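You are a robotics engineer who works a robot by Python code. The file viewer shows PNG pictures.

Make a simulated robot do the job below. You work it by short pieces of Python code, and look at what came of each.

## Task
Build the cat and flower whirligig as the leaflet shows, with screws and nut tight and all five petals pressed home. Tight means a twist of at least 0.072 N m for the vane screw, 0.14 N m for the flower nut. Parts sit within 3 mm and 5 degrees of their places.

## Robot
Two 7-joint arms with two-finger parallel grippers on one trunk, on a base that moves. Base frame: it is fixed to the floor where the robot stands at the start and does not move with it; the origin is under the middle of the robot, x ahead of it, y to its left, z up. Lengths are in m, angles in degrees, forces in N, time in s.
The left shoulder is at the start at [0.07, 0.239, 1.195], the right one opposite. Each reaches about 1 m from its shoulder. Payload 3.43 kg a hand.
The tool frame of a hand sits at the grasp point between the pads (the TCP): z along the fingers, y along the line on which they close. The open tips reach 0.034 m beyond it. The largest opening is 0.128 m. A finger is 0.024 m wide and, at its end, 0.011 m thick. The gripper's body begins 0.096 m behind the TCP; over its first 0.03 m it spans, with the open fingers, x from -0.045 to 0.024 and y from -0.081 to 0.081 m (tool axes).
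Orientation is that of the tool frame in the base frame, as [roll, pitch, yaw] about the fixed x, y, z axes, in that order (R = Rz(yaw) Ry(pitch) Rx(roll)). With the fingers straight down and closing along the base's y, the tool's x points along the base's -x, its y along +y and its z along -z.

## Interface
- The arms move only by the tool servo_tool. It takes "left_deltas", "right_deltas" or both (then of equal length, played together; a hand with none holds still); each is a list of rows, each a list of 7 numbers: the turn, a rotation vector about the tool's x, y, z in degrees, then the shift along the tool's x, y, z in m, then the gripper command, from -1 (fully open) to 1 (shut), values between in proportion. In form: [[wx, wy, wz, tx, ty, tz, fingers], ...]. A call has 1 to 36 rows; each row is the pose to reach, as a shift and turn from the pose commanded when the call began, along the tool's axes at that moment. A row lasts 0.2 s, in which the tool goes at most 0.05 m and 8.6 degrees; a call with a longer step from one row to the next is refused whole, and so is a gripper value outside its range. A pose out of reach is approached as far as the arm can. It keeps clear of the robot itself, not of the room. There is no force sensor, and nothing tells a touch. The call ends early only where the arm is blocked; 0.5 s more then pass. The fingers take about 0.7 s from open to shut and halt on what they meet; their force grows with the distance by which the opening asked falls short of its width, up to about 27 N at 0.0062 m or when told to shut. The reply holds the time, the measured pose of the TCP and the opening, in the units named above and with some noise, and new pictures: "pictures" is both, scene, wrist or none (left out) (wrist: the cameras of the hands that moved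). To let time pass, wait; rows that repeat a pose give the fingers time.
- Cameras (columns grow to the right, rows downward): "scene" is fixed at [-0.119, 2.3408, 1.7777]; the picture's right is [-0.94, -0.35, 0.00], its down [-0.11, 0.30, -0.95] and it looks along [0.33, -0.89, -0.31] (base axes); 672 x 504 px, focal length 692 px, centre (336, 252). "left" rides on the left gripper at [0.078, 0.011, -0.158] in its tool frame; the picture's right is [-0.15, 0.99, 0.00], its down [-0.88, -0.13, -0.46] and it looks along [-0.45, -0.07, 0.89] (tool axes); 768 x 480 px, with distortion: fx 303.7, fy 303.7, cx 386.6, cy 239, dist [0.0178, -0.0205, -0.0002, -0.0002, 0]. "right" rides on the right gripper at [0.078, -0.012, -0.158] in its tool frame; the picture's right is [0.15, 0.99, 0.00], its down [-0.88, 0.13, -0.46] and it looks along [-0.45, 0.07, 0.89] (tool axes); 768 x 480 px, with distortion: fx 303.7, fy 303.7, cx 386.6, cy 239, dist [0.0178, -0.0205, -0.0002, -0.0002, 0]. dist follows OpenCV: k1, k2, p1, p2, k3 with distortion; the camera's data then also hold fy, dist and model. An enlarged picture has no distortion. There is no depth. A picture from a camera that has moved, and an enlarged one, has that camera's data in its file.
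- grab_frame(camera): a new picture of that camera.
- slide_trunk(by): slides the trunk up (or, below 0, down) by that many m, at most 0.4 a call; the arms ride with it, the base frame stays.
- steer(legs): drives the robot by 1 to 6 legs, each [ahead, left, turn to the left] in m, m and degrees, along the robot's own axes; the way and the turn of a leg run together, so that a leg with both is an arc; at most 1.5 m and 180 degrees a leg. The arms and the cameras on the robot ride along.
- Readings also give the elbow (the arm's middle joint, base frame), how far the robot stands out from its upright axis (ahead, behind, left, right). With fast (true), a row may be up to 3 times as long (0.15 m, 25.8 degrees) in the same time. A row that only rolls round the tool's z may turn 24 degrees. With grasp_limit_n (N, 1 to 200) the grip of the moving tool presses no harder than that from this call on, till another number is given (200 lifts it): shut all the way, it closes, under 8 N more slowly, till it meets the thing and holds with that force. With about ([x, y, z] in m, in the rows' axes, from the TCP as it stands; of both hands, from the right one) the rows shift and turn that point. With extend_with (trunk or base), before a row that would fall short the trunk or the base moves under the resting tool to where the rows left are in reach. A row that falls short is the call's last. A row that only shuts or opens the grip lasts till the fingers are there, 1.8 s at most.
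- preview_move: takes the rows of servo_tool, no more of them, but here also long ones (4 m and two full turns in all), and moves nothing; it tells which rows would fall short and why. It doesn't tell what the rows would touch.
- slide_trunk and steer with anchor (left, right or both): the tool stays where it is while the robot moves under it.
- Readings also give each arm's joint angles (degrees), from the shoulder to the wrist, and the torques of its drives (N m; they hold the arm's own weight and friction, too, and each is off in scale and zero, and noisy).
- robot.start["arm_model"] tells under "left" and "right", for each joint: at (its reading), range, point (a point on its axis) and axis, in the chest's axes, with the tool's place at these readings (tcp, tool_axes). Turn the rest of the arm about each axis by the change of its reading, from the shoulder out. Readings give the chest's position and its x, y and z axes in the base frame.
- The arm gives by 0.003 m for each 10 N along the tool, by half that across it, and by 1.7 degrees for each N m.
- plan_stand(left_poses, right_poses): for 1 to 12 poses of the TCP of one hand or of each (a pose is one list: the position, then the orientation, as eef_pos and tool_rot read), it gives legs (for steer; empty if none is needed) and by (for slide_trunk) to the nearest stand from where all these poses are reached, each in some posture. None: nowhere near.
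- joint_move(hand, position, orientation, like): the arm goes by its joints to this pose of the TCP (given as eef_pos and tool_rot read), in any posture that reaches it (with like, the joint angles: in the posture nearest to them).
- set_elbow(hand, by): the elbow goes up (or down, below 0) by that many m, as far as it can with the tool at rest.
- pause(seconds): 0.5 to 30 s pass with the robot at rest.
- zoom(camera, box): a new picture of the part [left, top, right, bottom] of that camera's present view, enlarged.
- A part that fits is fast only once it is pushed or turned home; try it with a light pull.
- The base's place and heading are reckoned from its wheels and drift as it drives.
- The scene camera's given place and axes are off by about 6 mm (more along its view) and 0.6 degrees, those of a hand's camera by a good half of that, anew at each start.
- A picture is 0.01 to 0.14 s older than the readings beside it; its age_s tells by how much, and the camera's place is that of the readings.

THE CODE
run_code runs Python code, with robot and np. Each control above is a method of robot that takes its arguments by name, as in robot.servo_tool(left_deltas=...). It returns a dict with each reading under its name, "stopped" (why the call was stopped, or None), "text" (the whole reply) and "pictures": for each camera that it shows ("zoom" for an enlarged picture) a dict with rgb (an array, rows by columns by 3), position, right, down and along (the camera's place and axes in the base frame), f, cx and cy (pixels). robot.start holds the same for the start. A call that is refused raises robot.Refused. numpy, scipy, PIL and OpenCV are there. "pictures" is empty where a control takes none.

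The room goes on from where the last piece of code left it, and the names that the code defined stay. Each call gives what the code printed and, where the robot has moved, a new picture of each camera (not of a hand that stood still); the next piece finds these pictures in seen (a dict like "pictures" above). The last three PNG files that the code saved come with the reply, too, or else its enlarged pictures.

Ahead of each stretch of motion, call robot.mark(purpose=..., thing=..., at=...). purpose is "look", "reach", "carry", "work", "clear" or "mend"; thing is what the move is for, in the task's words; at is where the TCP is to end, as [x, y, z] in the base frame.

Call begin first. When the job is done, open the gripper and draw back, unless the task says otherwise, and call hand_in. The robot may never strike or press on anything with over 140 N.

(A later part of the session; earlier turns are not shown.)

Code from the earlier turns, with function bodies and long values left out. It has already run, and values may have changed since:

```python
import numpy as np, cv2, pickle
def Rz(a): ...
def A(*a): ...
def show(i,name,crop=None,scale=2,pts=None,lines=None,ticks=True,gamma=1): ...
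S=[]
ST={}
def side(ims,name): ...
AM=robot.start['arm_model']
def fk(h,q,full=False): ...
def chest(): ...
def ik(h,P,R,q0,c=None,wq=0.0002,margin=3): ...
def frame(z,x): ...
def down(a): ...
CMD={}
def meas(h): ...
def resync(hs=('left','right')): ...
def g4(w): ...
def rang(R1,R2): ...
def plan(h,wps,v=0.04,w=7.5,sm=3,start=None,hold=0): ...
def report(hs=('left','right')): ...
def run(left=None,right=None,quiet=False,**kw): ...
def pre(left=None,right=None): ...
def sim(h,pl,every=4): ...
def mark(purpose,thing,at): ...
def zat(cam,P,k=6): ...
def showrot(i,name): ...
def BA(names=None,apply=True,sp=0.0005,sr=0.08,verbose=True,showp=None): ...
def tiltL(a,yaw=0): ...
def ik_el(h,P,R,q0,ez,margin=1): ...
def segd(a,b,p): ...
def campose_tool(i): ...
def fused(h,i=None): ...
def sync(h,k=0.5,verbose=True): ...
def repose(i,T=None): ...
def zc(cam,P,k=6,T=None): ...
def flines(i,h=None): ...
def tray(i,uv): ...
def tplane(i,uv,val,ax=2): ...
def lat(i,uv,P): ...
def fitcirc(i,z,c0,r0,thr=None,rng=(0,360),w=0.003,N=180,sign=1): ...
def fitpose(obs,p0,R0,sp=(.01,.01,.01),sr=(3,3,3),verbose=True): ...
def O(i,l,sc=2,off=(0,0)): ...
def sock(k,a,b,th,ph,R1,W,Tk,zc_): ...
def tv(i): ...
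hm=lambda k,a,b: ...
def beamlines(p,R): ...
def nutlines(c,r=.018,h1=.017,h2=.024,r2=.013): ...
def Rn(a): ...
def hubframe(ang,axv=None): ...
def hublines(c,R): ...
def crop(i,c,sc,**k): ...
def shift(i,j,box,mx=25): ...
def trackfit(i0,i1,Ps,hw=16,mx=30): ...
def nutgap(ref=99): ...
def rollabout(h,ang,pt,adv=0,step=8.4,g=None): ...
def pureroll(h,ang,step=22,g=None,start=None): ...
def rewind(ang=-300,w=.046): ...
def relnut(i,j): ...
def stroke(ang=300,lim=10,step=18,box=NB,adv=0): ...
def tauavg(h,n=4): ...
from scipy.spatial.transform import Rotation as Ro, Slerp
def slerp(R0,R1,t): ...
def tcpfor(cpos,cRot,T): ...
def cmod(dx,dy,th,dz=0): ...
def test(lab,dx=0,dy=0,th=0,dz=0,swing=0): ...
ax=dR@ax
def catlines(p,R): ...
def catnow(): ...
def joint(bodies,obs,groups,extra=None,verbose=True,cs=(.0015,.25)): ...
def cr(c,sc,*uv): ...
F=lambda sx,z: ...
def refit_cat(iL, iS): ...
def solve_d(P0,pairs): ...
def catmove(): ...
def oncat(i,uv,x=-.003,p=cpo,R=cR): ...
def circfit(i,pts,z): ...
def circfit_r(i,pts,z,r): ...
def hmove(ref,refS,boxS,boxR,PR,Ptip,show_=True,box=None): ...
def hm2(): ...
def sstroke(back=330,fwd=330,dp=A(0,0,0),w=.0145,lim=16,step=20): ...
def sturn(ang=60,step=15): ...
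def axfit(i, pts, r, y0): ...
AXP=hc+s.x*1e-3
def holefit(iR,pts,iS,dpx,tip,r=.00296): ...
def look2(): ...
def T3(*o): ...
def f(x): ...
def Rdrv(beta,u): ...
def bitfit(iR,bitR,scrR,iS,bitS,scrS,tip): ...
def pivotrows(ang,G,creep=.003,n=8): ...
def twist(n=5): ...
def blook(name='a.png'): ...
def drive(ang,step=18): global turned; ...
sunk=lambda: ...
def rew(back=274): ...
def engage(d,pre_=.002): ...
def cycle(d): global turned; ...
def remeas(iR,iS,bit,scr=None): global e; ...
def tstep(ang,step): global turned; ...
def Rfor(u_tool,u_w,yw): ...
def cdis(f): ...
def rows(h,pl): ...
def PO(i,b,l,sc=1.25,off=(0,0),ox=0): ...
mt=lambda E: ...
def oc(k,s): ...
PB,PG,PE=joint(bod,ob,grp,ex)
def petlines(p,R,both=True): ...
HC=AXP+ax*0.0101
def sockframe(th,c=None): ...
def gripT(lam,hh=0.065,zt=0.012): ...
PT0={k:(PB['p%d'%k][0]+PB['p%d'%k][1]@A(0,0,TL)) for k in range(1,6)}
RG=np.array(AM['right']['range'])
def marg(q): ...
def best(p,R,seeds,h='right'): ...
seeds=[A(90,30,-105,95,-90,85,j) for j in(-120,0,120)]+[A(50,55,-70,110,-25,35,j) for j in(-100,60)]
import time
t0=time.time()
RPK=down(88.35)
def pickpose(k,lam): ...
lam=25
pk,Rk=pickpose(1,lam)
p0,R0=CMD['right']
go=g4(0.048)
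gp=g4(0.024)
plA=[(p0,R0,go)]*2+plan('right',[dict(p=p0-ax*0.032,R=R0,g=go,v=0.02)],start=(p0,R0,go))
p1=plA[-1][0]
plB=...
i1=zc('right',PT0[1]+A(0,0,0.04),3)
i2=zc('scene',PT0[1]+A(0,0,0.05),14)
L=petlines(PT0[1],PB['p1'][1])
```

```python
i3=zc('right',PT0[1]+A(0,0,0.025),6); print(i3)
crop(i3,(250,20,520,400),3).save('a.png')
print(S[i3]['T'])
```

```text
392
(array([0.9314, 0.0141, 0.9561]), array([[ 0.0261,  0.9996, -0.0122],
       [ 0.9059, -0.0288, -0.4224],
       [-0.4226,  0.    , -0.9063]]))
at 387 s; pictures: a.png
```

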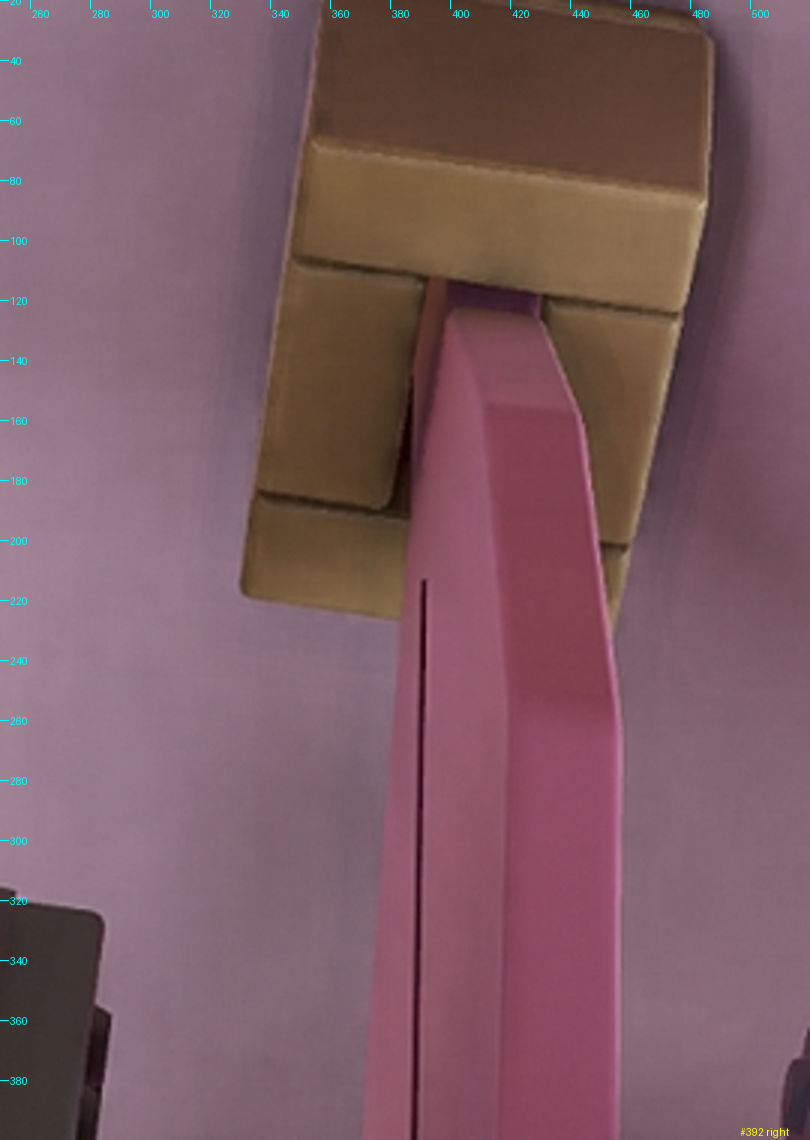

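```python
def wplane(i,uv,p0,n):
    "intersect the tool-frame ray (placed by the commanded pose) with a world plane"
    o,d=tray(i,uv); p,R=S[i]['T']; o=p+R@o; d=R@d; return o+d*((p0-o)@n)/(d@n)
for nm,u,v in(('c1',310,138),('c2',708,193),('c3',240,598),('s1',428,279),('s2',547,294),('s3',390,510)):
    P=wplane(392,(250+u/3,20+v/3),A(0,0,0.8787),A(0,0,1)); print(nm,np.round(P,4),np.round(RPK.T@(P-PT0[1])*1000,2))
print([np.round(tplane(390,uv,0.0336),4) for uv in((438/1.3,312/1.3),(591/1.3,335/1.3))])
```

```text
c1 [0.9222 0.0158 0.8787] [11.53 -9.05 -9.32]
c2 [0.9387 0.0156 0.8787] [11.85  7.48 -9.32]
c3 [ 0.9215 -0.0086  0.8787] [-12.85  -9.08  -9.32]
s1 [0.9278 0.0096 0.8787] [ 5.54 -3.28 -9.32]
s2 [0.9328 0.0096 0.8787] [ 5.71  1.76 -9.32]
s3 [ 0.9275 -0.0027  0.8787] [-6.75 -3.18 -9.32]
[array([ 0.0118, -0.0134,  0.0336]), array([0.0117, 0.0132, 0.0336])]
at 387 s; pictures: none, as the robot has not moved
```

```python
dcorr=RPK@A(-0.0004,-0.00085,0); pk1=pk+dcorr
pl=plan('right',[dict(p=pk1,R=Rk,g=g4(0.014),v=0.008)])+[(pk1,Rk,1.0)]*2
run(None,pl,quiet=True); print(len(pl),meas('right')[0],ST['right_finger_gap'])
i3=zc('right',PT0[1]+A(0,0,0.025),6); i2=zc('scene',PT0[1]+A(0,0,0.05),14); print(i3,i2)
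L=petlines(PT0[1]+A(0.0002,0,0)+dcorr,RPK)
side([crop(i3,(200,0,600,480),2,lines=None),show(i2,None,scale=1.6)],'a.png')
```

```text
7 [0.9309 0.0104 0.9457] 0.0033
393 394
at 389 s; pictures: scene, right, a.png
```

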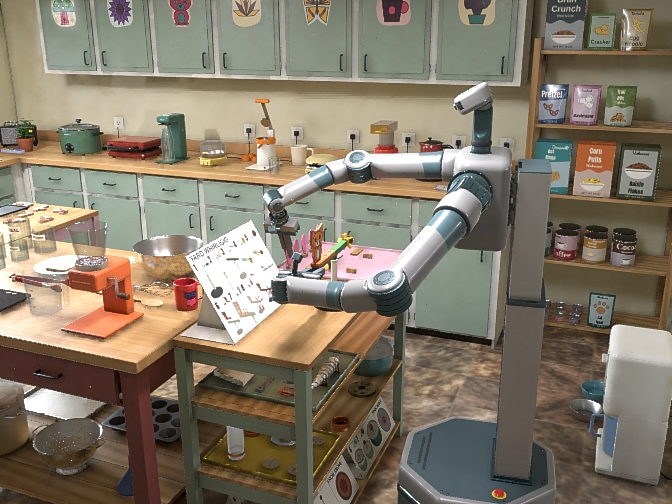

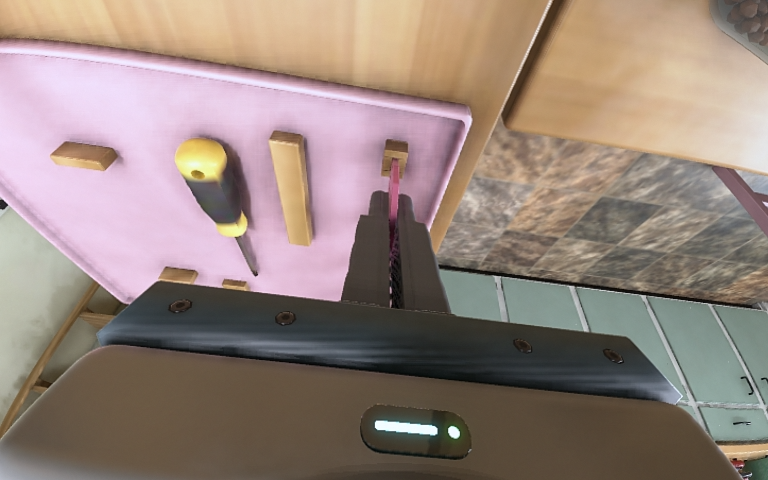

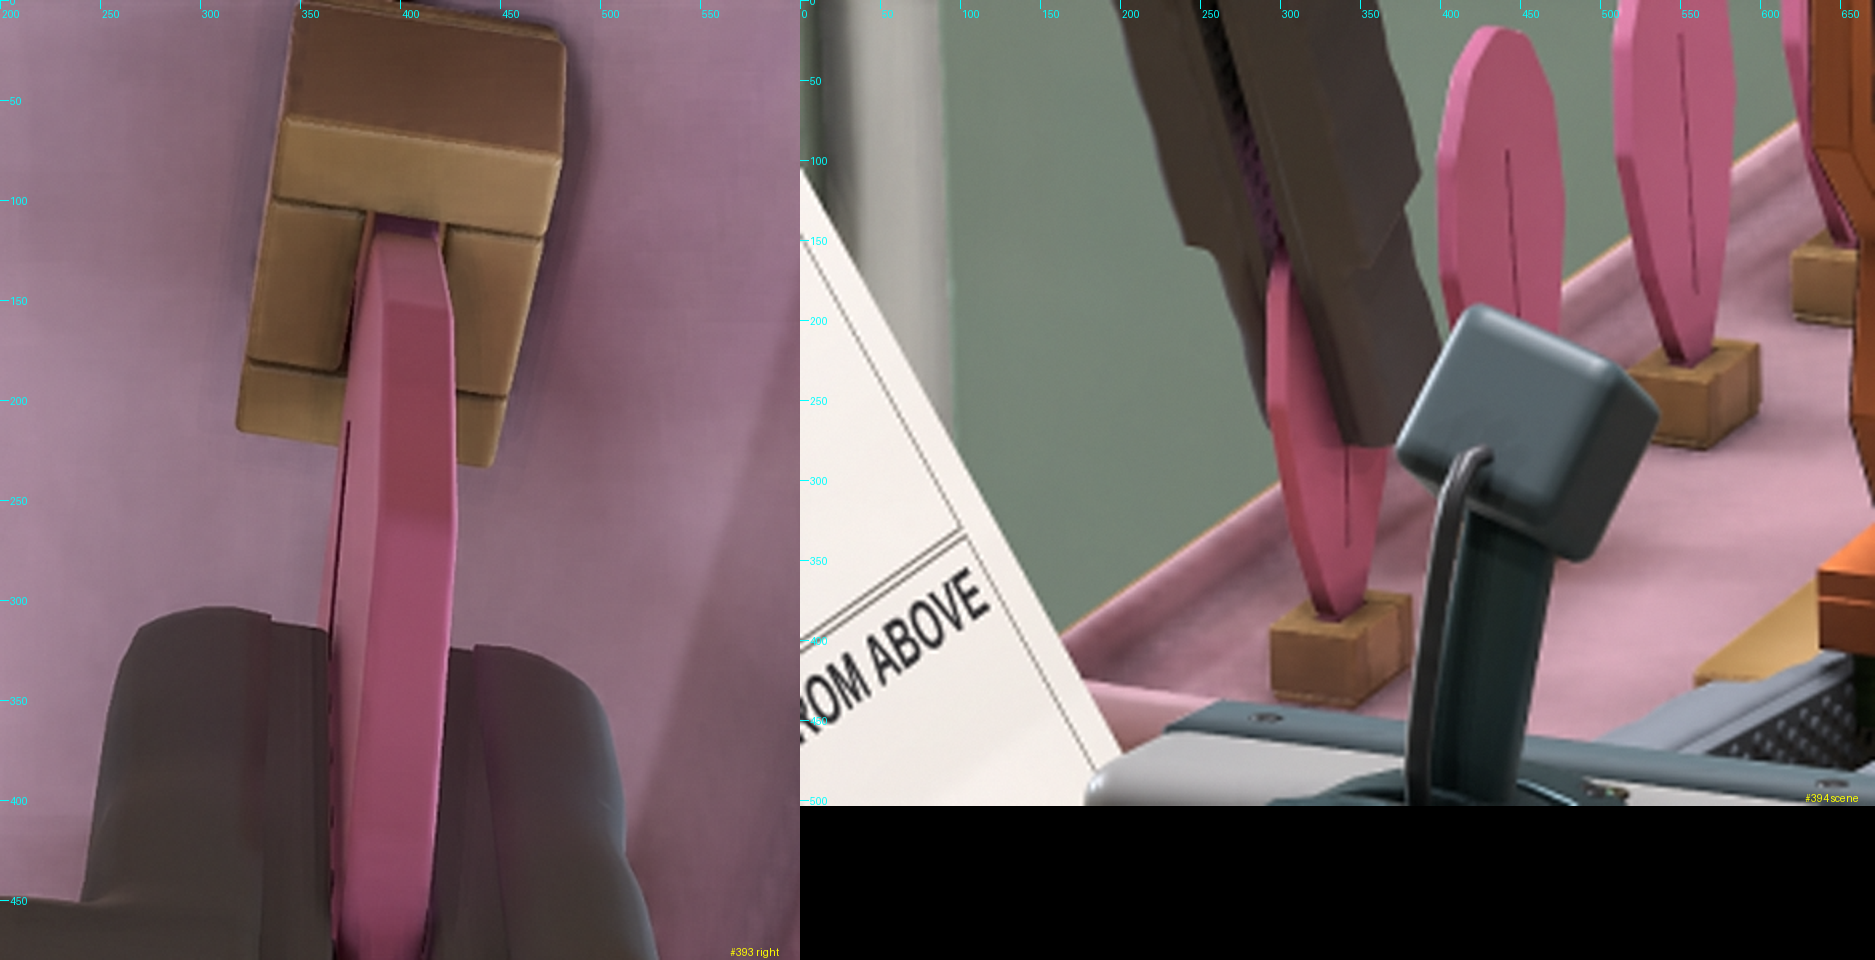

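```python
iH=zc('scene',HC+A(0,0,0.005),24); print(iH)
L=hublines(AXP,hubframe(7))
side([crop(iH,(130,60,560,450),2,lines=L),crop(378,(190,0,600,400),2,lines=L)],'a.png')
side([crop(iH,(130,60,560,450),2.2),crop(378,(190,0,600,400),2.2)],'b.png')
```

```text
395
at 389 s; pictures: a.png, b.png
```

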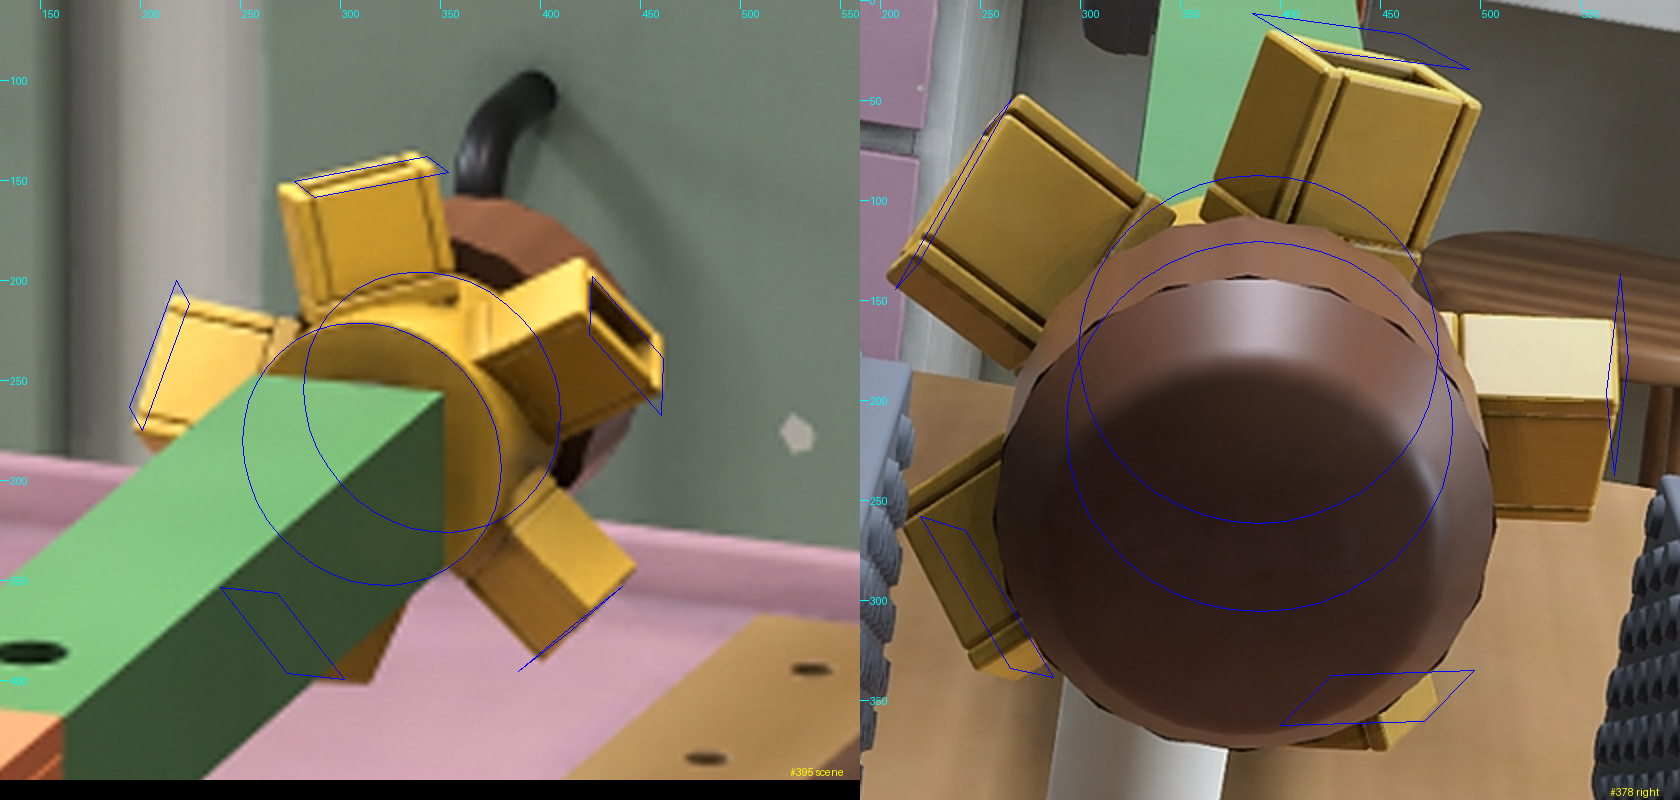

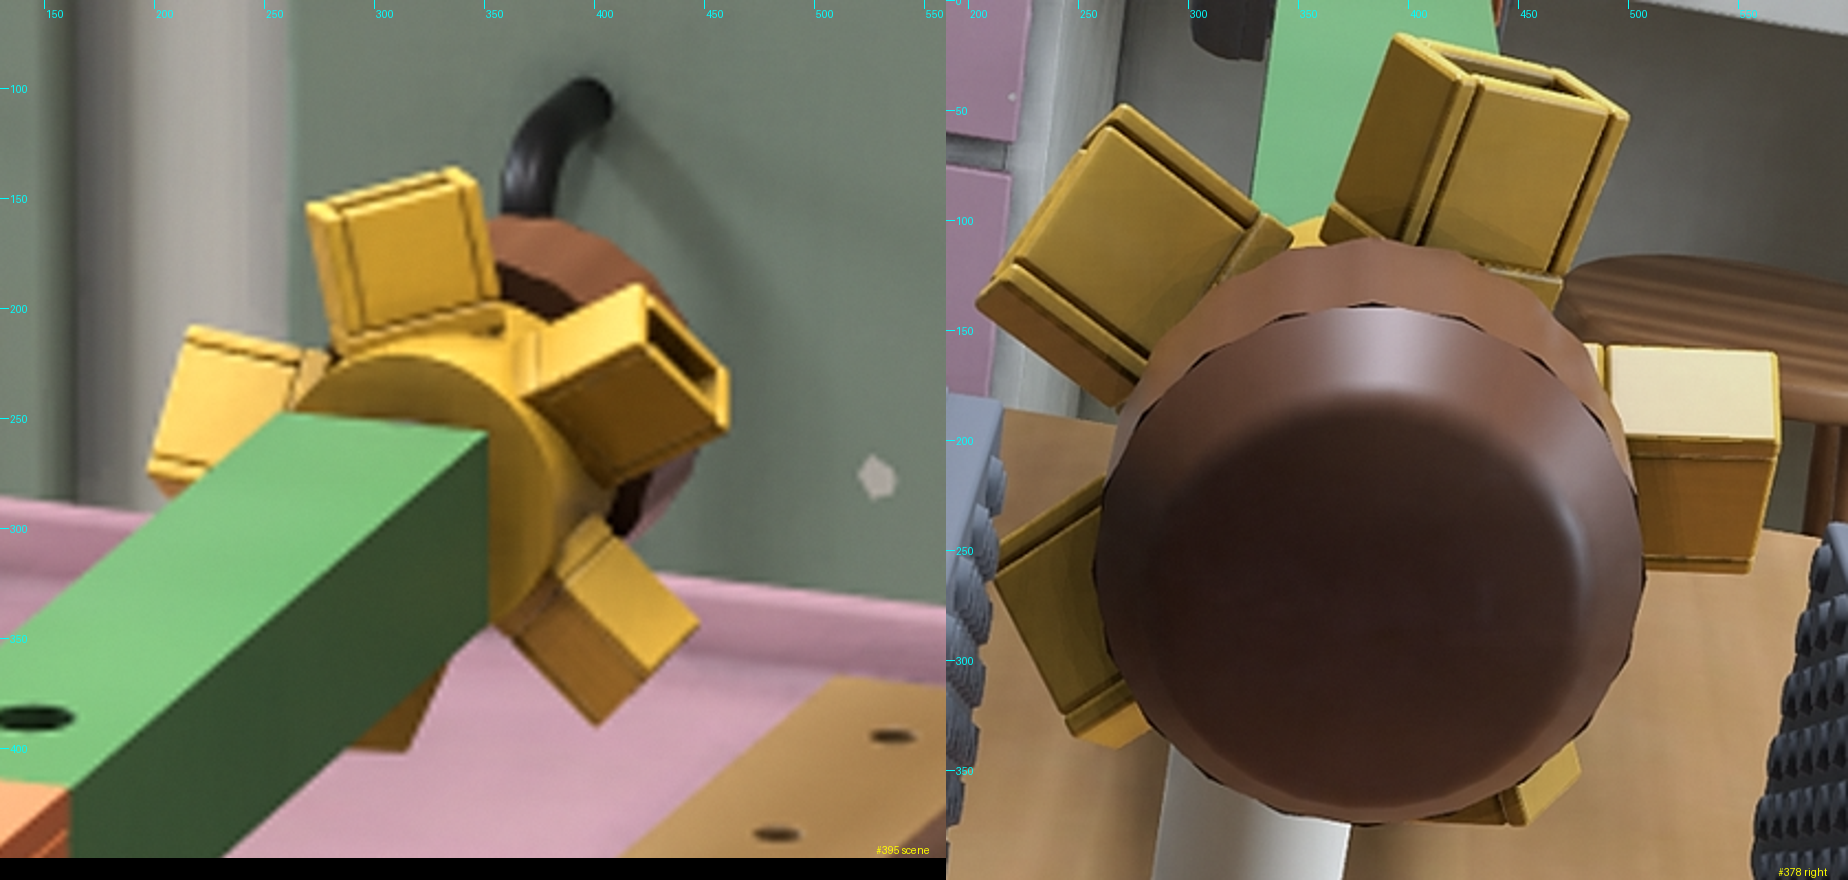

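```python
def hq(k,a,b): return (lambda E: sock(k,a,b,0,E.get('ph',35.2),E.get('R1',0.0288),E.get('W',0.0153),E.get('Tk',0.0084),-0.0101))
def hubangle(R): return float(np.degrees(np.arctan2(R[0,0],R[2,0])))
ob=PO(395,'hub',[(306,203,hq(0,-1,1)),(328,216,hq(0,-1,-1)),(478,181,hq(0,1,-1)),(459,166,hq(0,1,1)),(643,283,hq(1,-1,1)),(644,342,hq(1,-1,-1)),(728,432,hq(1,1,-1)),(728,370,hq(1,1,1)),(700,622,hq(2,-1,1)),(651,670,hq(2,-1,-1)),(597,727,hq(2,1,-1)),(189,324,hq(4,1,-1)),(147,474,hq(4,-1,-1))],2.2,(130,60))
ob+=PO(378,'hub',[(1397,32,hq(0,1,-1)),(1467,78,hq(0,1,1)),(1630,114,hq(0,-1,1)),(1565,70,hq(0,-1,-1)),(1121,101,hq(1,-1,-1)),(975,301,hq(1,1,-1)),(1008,261,hq(1,1,1)),(1778,352,hq(4,1,-1)),(1781,444,hq(4,1,1)),(1750,573,hq(4,-1,1))],2.2,(190,0),946)
B,G,E=joint({'hub':(AXP,hubframe(10),(.002,.002,.002),(1,10,1))},ob,{395:'S',378:'R'},{'ph':(35.2,1),'R1':(.0288,.0005),'W':(.0153,.0005),'Tk':(.0084,.0005)})
print(hubangle(B['hub'][1]),B['hub'][1][:,2])
```

```text
hub [0.6426 0.1396 1.0477] d mm [-2.37  0.33 -1.15] deg [ 0.86  2.22 -0.48]
  cam R [-0.68  0.28 -0.46  0.14  0.53 -0.67]
  cam S [-0.65 -0.08 -0.18  0.03 -0.2  -0.01]
  extra {'ph': 35.52963, 'R1': 0.02877, 'W': 0.01624, 'Tk': 0.00808}
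  res px [-0.4  1.1 -0.9  0.8  1.2 -0.8  0.2  0.4 -2.2 -1.2 -2.6 -1.1  1.6 -0.3  1.5  1.   0.6  0.  -0.7  0.3 -0.3  0.9  1.9 -0.4  0.1 -0.5  2.  -1.8 -1.
 -1.1  3.7  0.   4.  -1.1 -7.5  7.1  2.7 -4.6  0.5  3.  -0.7 -0.2 -2.   0.1 -2.  -1.3]
12.217019371197328 [-0.006  -0.9999 -0.0119]
at 389 s; pictures: none, as the robot has not moved
```

```python
ob2=[o for n,o in enumerate(ob) if n not in(17,18,19)]
B,G,E=joint({'hub':(AXP,hubframe(10),(.002,.002,.002),(.5,10,.5))},ob2,{395:'S',378:'R'},{'ph':(35.2,1),'R1':(.0288,.0005),'W':(.0153,.0005),'Tk':(.0084,.0005)})
th=hubangle(B['hub'][1]); print(th)
HC=A(0.6442,0.1494,1.0483)
T1=gripT(lam)
m,Rs=sockframe(th); ph,Rh=tcpfor(m-Rs[:,2]*0.009,Rs,T1); print(ph)
p0,R0=CMD['right']
pl=plan('right',[dict(p=p0+A(0,0,0.016),R=R0,g=1,v=0.006),dict(p=p0+A(0,0,0.05),R=R0,g=1,v=0.02),dict(p=A(0.80,0.08,1.16),R=slerp(R0,Rh,0.5),g=1),dict(p=ph-Rs[:,2]*0.03+A(0.015,-0.01,0),R=Rh,g=1),dict(p=ph,R=Rh,g=1,v=0.012)])
sim('right',pl,2); pre(None,pl)
```

```text
hub [0.6447 0.1382 1.0485] d mm [-0.26 -1.03 -0.32] deg [0.09 1.76 0.41]
  cam R [-0.1  -0.52 -0.2  -0.11  0.16  0.08]
  cam S [-0.05 -0.06  0.02  0.04 -0.15 -0.04]
  extra {'ph': 34.54243, 'R1': 0.02882, 'W': 0.01564, 'Tk': 0.00816}
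  res px [ 0.7  0.5  0.2  0.9 -0.2 -0.2 -1.3  0.3 -0.7 -0.5 -1.  -0.1  1.1 -0.6  0.9  0.3  0.8  0.1 -0.1  0.6 -0.5  0.1  0.2  0.4 -0.2 -1.6  0.5  0.1 -1.2
 -0.1  0.8  0.3 -0.2  0.  -0.3  0.1  0.4  0.1  0.1 -0.5]
11.753674324612408
[0.6714 0.1527 1.1587]
0 [0.93  0.009 0.946] [  90.    3. -125.   40.  -81.   85.  -46.] 0.000 0.0 [ 0.66 -0.06  1.27]
2 [0.93  0.009 0.955] [  91.    3. -125.   41.  -81.   85.  -46.] 0.000 0.0 [ 0.66 -0.07  1.28]
4 [0.929 0.009 0.979] [  93.    4. -125.   43.  -80.   87.  -45.] 0.000 0.0 [ 0.67 -0.07  1.29]
6 [0.905 0.022 1.026] [  98.    5. -123.   49.  -77.   92.  -38.] 0.000 0.0 [ 0.66 -0.08  1.33]
8 [0.859 0.048 1.085] [ 103.    5. -121.   55.  -70.  100.  -26.] 0.000 0.0 [ 0.66 -0.08  1.37]
10 [0.814 0.072 1.138] [ 108.    5. -119.   59.  -62.  106.  -14.] 0.000 0.0 [ 0.65 -0.08  1.4 ]
12 [0.761 0.103 1.17 ] [ 111.    4. -118.   63.  -52.  108.    3.] 0.000 0.0 [ 0.64 -0.07  1.43]
14 [0.708 0.134 1.182] [ 112.    5. -117.   69.  -41.  106.   21.] 0.000 0.0 [ 0.64 -0.08  1.44]
16 [0.682 0.148 1.173] [ 112.    5. -117.   73.  -38.  102.   27.] 0.000 0.0 [ 0.64 -0.08  1.44]
18 [0.673 0.152 1.16 ] [ 112.    5. -117.   75.  -38.  100.   29.] 0.000 0.0 [ 0.64 -0.08  1.44]
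19 [0.671 0.153 1.159] [ 112.    5. -117.   75.  -38.  100.   29.] 0.000 0.0 [ 0.64 -0.08  1.44]
20 rows: every row is in reach
at 389 s; pictures: scene
```

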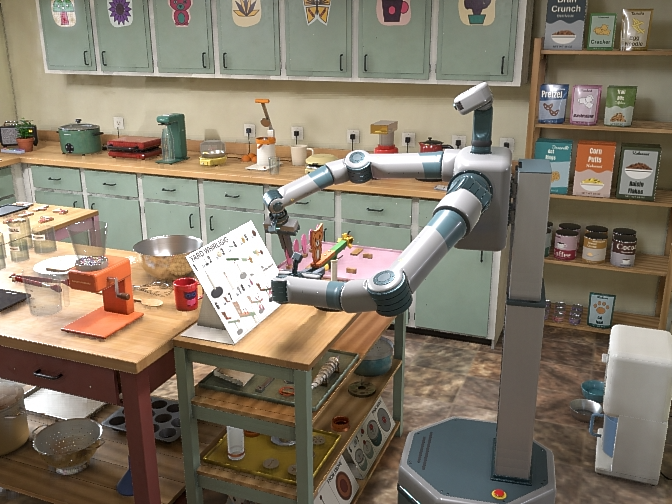

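```python
mark('carry','first petal',ph+Rs[:,2]*0.021)
run(None,pl,quiet=True); print(meas('right')[0],ST['right_finger_gap'],ST['right_joint angles'])
def look(P,k=6,ks=24):
    return zc('right',P,k),zc('scene',P,ks)
ir,isc=look(m-Rs[:,2]*0.006); print(ir,isc)
side([crop(ir,(180,0,600,480),2),crop(isc,(130,20,560,500),2)],'a.png')
```

```text
[0.6711 0.1515 1.1607] 0.0033 [110.8, 5.9, -114.8, 76.8, -40.1, 100.2, 30.8]
396 397
at 393 s; pictures: scene, right, a.png
```

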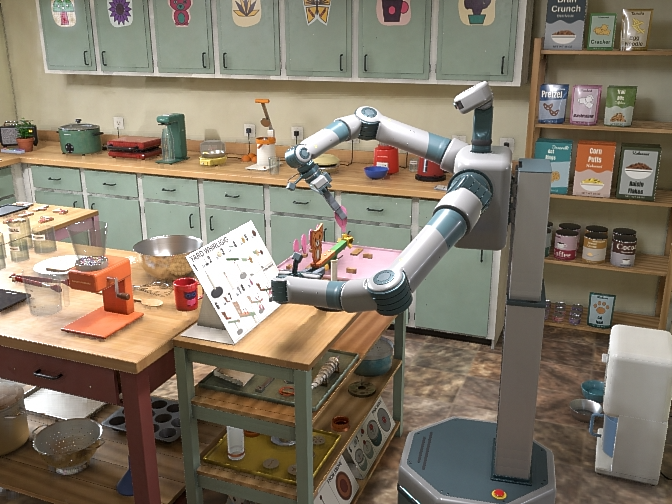

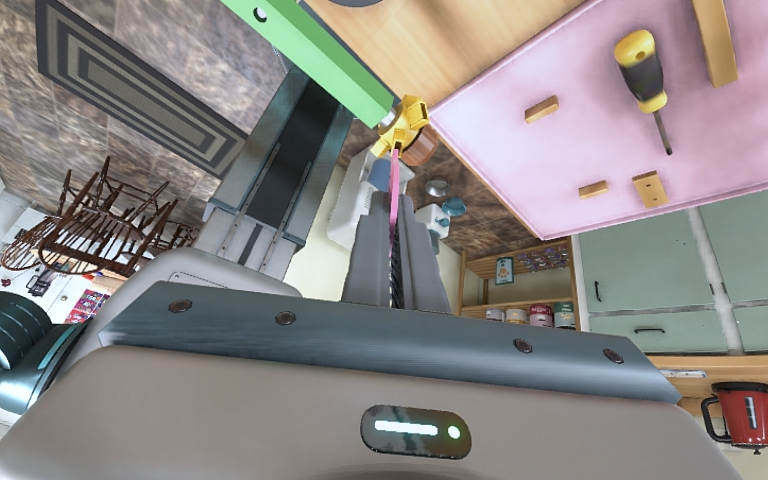

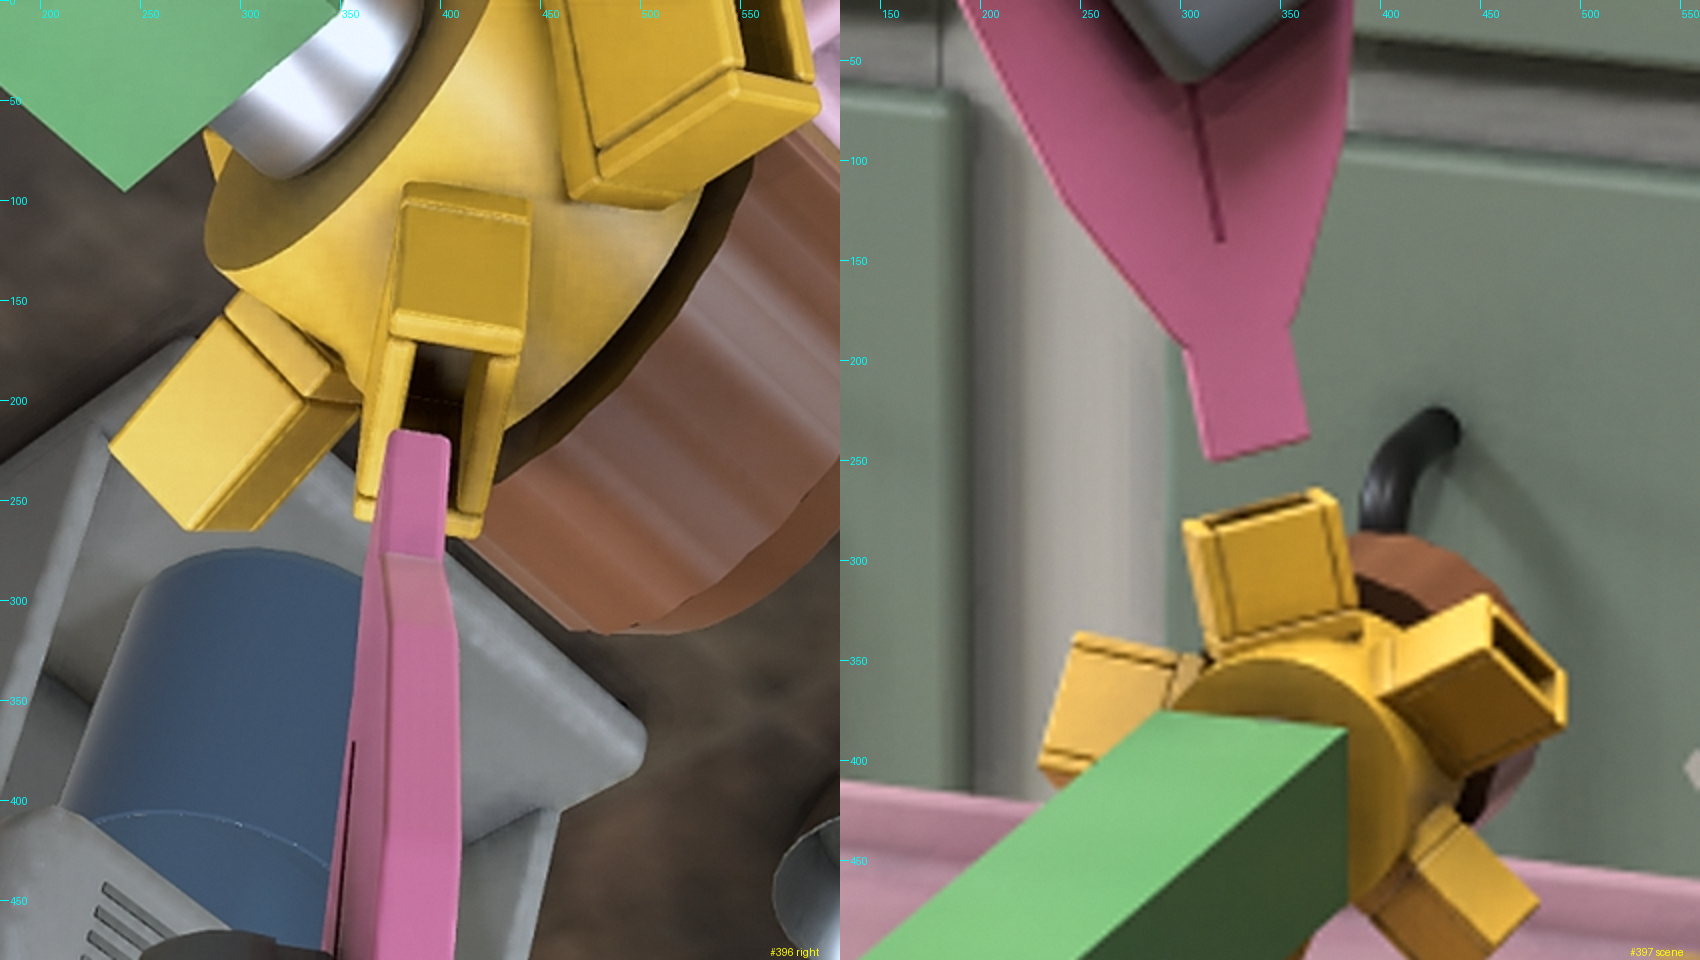

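```python
side([crop(ir,(330,80,470,320),4.5),crop(isc,(270,120,420,360),4.5)],'a.png')
```

```text
at 393 s; pictures: a.png
```

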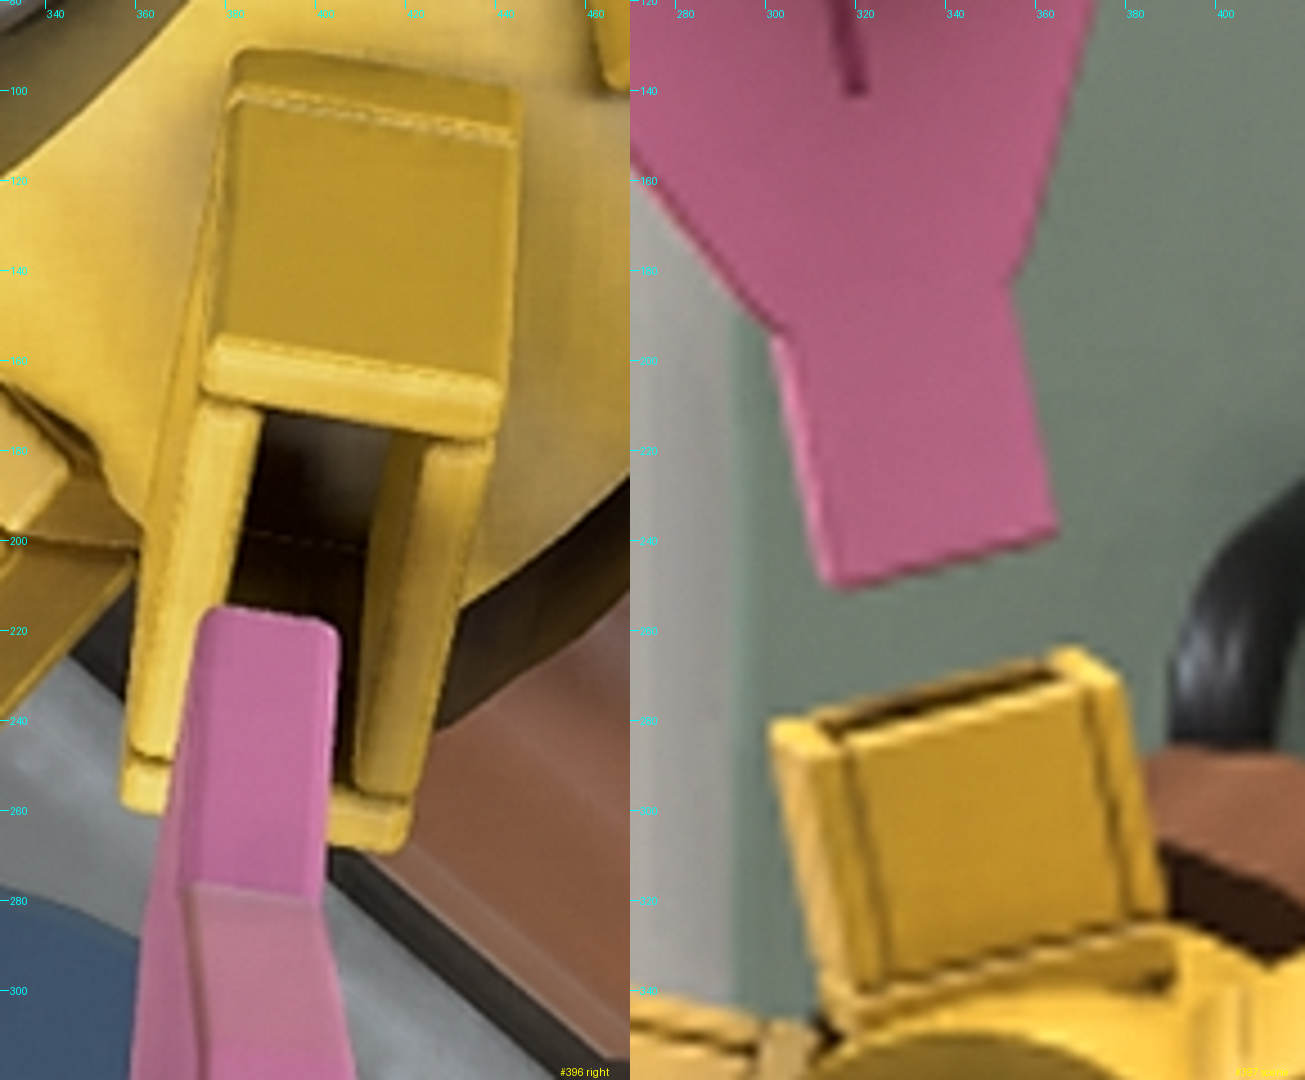

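```python
def sk(a,b,z=0): return lambda E:A(a*E['W']/2,b*E['Tk']/2,z)
def si(a,b,z=0): return lambda E:A(a*E['w']/2,b*E['t']/2,z)
def ss(a,b,z=0): return lambda E:A(a*E['w']/2,b*E['Tk']/2,z if z!='d' else E['d'])
def tg(a,b,n=0): return lambda E:A(a*E['tw']/2,b*E['tt']/2,-n*E['tl'])
DIM={'W':(.0156,.0004),'Tk':(.0084,.0004),'w':(.0118,.0005),'t':(.0047,.0004),'d':(.012,.001),'tw':(.0112,.0005),'tt':(.004,.0002),'tl':(.0125,.001),'mr':(.0225,.002)}
mrb=lambda E:A(0,-0.002,-E['mr'])
ob=PO(396,'s',[(209,338,sk(1,-1)),(504,384,sk(1,1)),(118,808,sk(-1,-1)),(405,856,sk(-1,1)),(262,408,si(1,-1)),(430,436,si(1,1)),(356,793,si(-1,1)),(233,46,sk(1,-1,.0138)),(523,90,sk(1,1,.0138)),(199,395,ss(1,-1)),(495,443,ss(1,1)),(127,752,ss(-1,-1)),(414,800,ss(-1,1))],4.5,(330,80))
ob+=PO(396,'p',[(201,602,tg(1,-1)),(342,621,tg(1,1)),(184,885,tg(1,-1,1)),(322,903,tg(1,1,1))],4.5,(330,80))
ob+=PO(397,'p',[(838,591,tg(1,-1)),(1061,537,tg(-1,-1)),(820,578,tg(1,1)),(790,335,tg(1,-1,1)),(1008,285,tg(-1,-1,1)),(858,97,mrb)],4.5,(270,120),630)
ob+=PO(397,'s',[(770,722,sk(1,1)),(808,757,sk(1,-1)),(1123,680,sk(-1,-1)),(1075,645,sk(-1,1)),(845,750,ss(1,-1)),(1085,690,ss(-1,-1)),(885,988,ss(1,-1,'d')),(1130,925,ss(-1,-1,'d'))],4.5,(270,120),630)
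p,R=CMD['right']; pp,Rp=p+R@T1[0],R@T1[1]
B,G,E=joint({'p':(pp,Rp,(.002,)*3,(.7,.7,.7)),'s':(m,Rs,(.002,)*3,(.7,1,1))},ob,{396:'R',397:'S'},DIM)
def rel(B):
    (pp,Rp),(ps,Rs_)=B['p'],B['s']; d=Rs_.T@(pp-ps); a=Ro.from_matrix(Rs_.T@Rp).as_rotvec(degrees=True); print('tang in socket frame mm',np.round(d*1e3,2),'deg',np.round(a,2)); return d,a
rel(B)
```

```text
p [0.6519 0.1502 1.0846] d mm [ 0.    0.66 -0.74] deg [0.12 0.35 0.15]
s [0.6519 0.1495 1.077 ] d mm [ 1.83 -0.03  0.47] deg [ 0.22 -0.81 -0.52]
  cam R [ 1.17  0.2  -0.15  0.07  0.11  0.03]
  cam S [-0.14  0.16 -0.01  0.06 -0.18 -0.09]
  extra {'W': 0.0161, 'Tk': 0.00838, 'w': 0.01226, 't': 0.00479, 'd': 0.01215, 'tw': 0.01135, 'tt': 0.00381, 'tl': 0.01259, 'mr': 0.02354}
  res px [-0.3 -0.6  0.7  0.2  0.4 -0.  -0.3 -0.6 -0.3 -0.6  0.1 -0.6 -0.4 -0.6  0.3  0.3  0.   1.3 -0.6 -0.1 -0.2  0.1  0.6  0.5  0.3  0.   0.4 -0.5 -0.3
 -0.2 -0.6  0.4  0.4  1.   0.2 -0.1 -0.2 -0.7 -0.3 -0.  -0.4  1.6  0.3  0.1 -0.6  0.1 -1.1  0.3 -0.  -0.8  0.  -0.1  0.9  1.1  0.1 -1.2  0.1 -0.3
  1.  -0.8 -0.2  0.7]
  rel sd [0.09 0.1  0.1  0.44 0.37 0.66]
tang in socket frame mm [-0.76 -1.43 -7.47] deg [ 0.47 -1.08 -0.64]
at 393 s; pictures: none, as the robot has not moved
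```

```python
DIM={'W':(.0161,.0002),'Tk':(.0084,.0002),'w':(.01226,.0002),'t':(.0048,.0002),'d':(.01215,.0004),'tw':(.01135,.0002),'tt':(.0038,.0001),'tl':(.0126,.0004),'mr':(.0235,.0005)}
def target(B,z,fr=0.7,dxy=(0,0)):
    (pp,Rp),(ps,Rs_)=B['p'],B['s']; p,R=CMD['right']
    dR=Ro.from_rotvec(fr*Ro.from_matrix(Rs_@Rp.T).as_rotvec()).as_matrix()
    pt=ps+Rs_@A(dxy[0],dxy[1],z)
    return pt+dR@(p-pp),dR@R
pt,Rt=target(B,-0.0015)
pl=plan('right',[dict(p=pt,R=Rt,g=1,v=0.003,w=2)]); run(None,pl,quiet=True); print(len(pl))
Bp=B
ir,isc=look(m-Rs[:,2]*0.006); print(ir,isc)
side([crop(ir,(330,90,470,330),4.5),crop(isc,(270,120,420,360),4.5)],'a.png')
```

```text
5
398 399
at 395 s; pictures: scene, right, a.png
```

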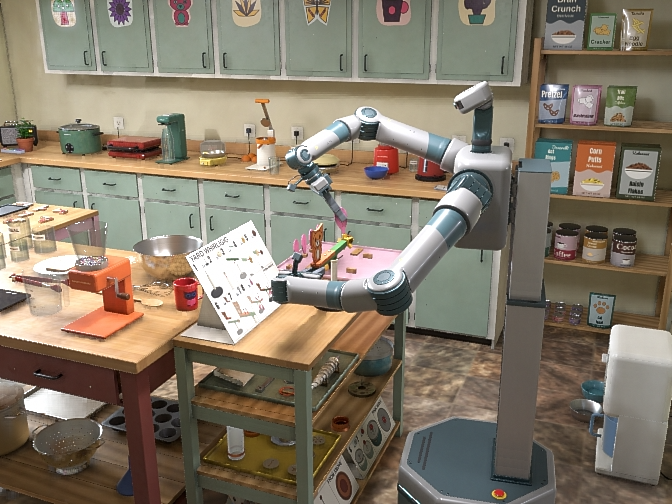

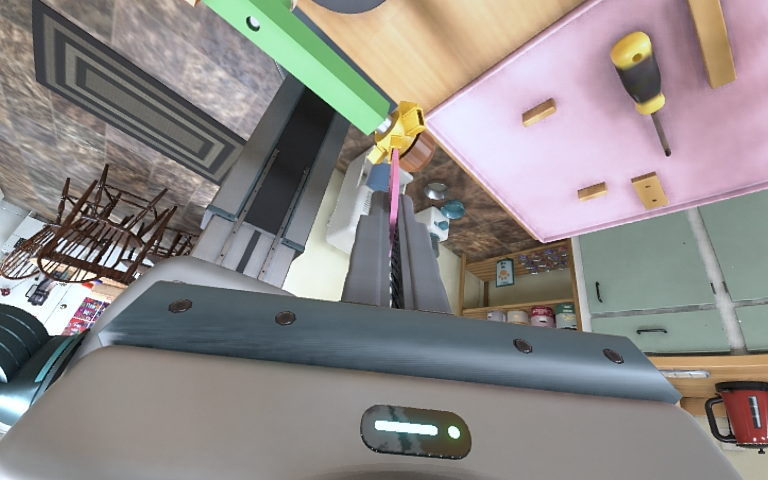

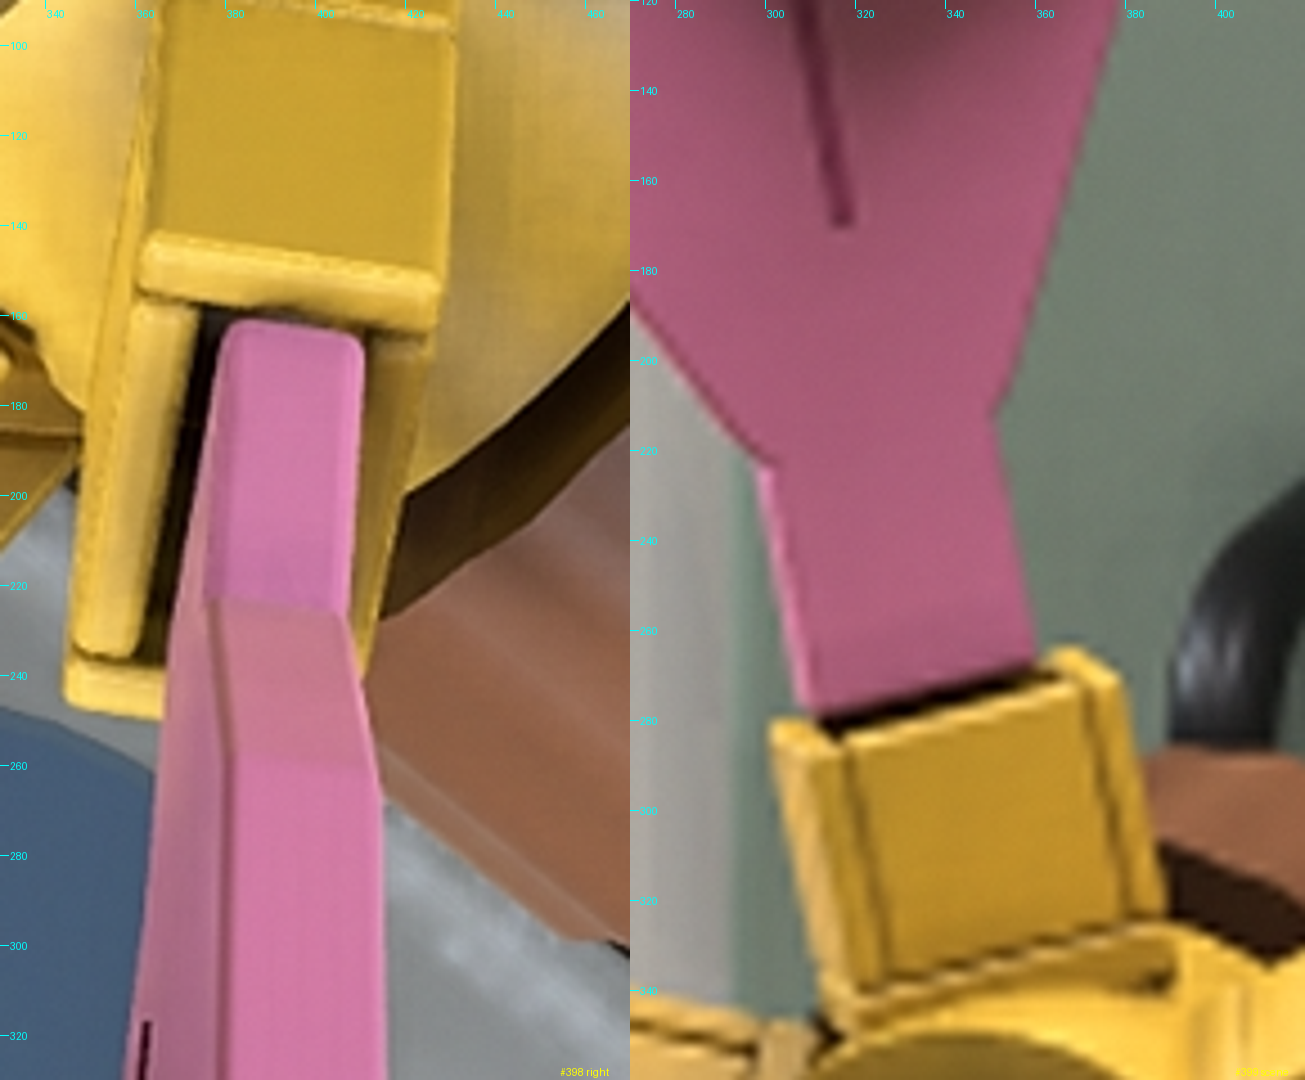

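```python
ob=PO(398,'s',[(145,229,sk(1,-1)),(444,275,sk(1,1)),(60,706,sk(-1,-1)),(199,304,si(1,-1)),(369,331,si(1,1)),(134,657,si(-1,-1)),(134,290,ss(1,-1)),(436,338,ss(1,1)),(69,651,ss(-1,-1))],4.5,(330,90))
ob+=PO(398,'p',[(224,317,tg(1,-1)),(366,336,tg(1,1)),(207,599,tg(1,-1,1)),(345,617,tg(1,1,1))],4.5,(330,90))
ob+=PO(399,'p',[(820,717,tg(1,-1)),(1041,661,tg(-1,-1)),(801,704,tg(1,1)),(775,464,tg(1,-1,1)),(992,414,tg(-1,-1,1)),(844,227,mrb)],4.5,(270,120),630)
ob+=PO(399,'s',[(770,722,sk(1,1)),(808,757,sk(1,-1)),(1123,680,sk(-1,-1)),(1075,645,sk(-1,1)),(845,750,ss(1,-1)),(1085,690,ss(-1,-1)),(885,988,ss(1,-1,'d')),(1130,925,ss(-1,-1,'d'))],4.5,(270,120),630)
def pfit(ob,ir,isc,T,m,Rs,verbose=True):
    p,R=CMD['right']
    B,G,E=joint({'p':(p+R@T[0],R@T[1],(.002,)*3,(.7,.7,.7)),'s':(m,Rs,(.002,)*3,(.7,1,1))},ob,{ir:'R',isc:'S'},DIM,verbose=verbose); rel(B); return B
B=pfit(ob,398,399,T1,m,Rs)
```

```text
p [0.6521 0.1493 1.0777] d mm [-0.07  0.54 -1.48] deg [0.04 0.48 0.38]
s [0.651  0.1491 1.0768] d mm [ 0.9  -0.37  0.3 ] deg [-0.54 -0.66 -0.63]
  cam R [ 0.51  0.1  -0.61 -0.03  0.17  0.05]
  cam S [-0.05 -0.   -0.06  0.06 -0.19 -0.07]
  extra {'W': 0.01612, 'Tk': 0.00841, 'w': 0.01222, 't': 0.00476, 'd': 0.01215, 'tw': 0.01133, 'tt': 0.0038, 'tl': 0.01259, 'mr': 0.02343}
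  res px [-0.3  0.1  0.5  0.9  0.3 -0.5 -0.1 -0.8 -0.  -0.7 -0.1  0.5 -0.1 -0.1 -0.5  0.1  0.4 -0.4  0.6 -0.1 -0.6  0.1 -0.5  0.1  0.4  0.6 -0.  -0.1 -0.
  0.3 -0.2 -0.2 -0.6  0.9  0.3  0.  -0.3  0.  -1.2  0.4 -0.1 -0.3 -0.  -0.2  0.9  0.6  0.1 -0.8 -0.1 -0.4  1.3 -0.7 -0.1  0.4]
  rel sd [0.09 0.1  0.09 0.58 0.49 0.68]
tang in socket frame mm [ 0.88  0.36 -1.1 ] deg [ 0.62  0.03 -0.66]
at 395 s; pictures: none, as the robot has not moved
```

```python
pt,Rt=target(B,-0.0005,fr=0.4)
run(None,[(pt,Rt,1.0)]*2,quiet=True)
ir,isc=look(m-Rs[:,2]*0.006); print(ir,isc)
side([crop(ir,(330,90,470,330),4.5),crop(isc,(270,120,420,360),4.5)],'a.png')
```

```text
400 401
at 395 s; pictures: scene, a.png
```

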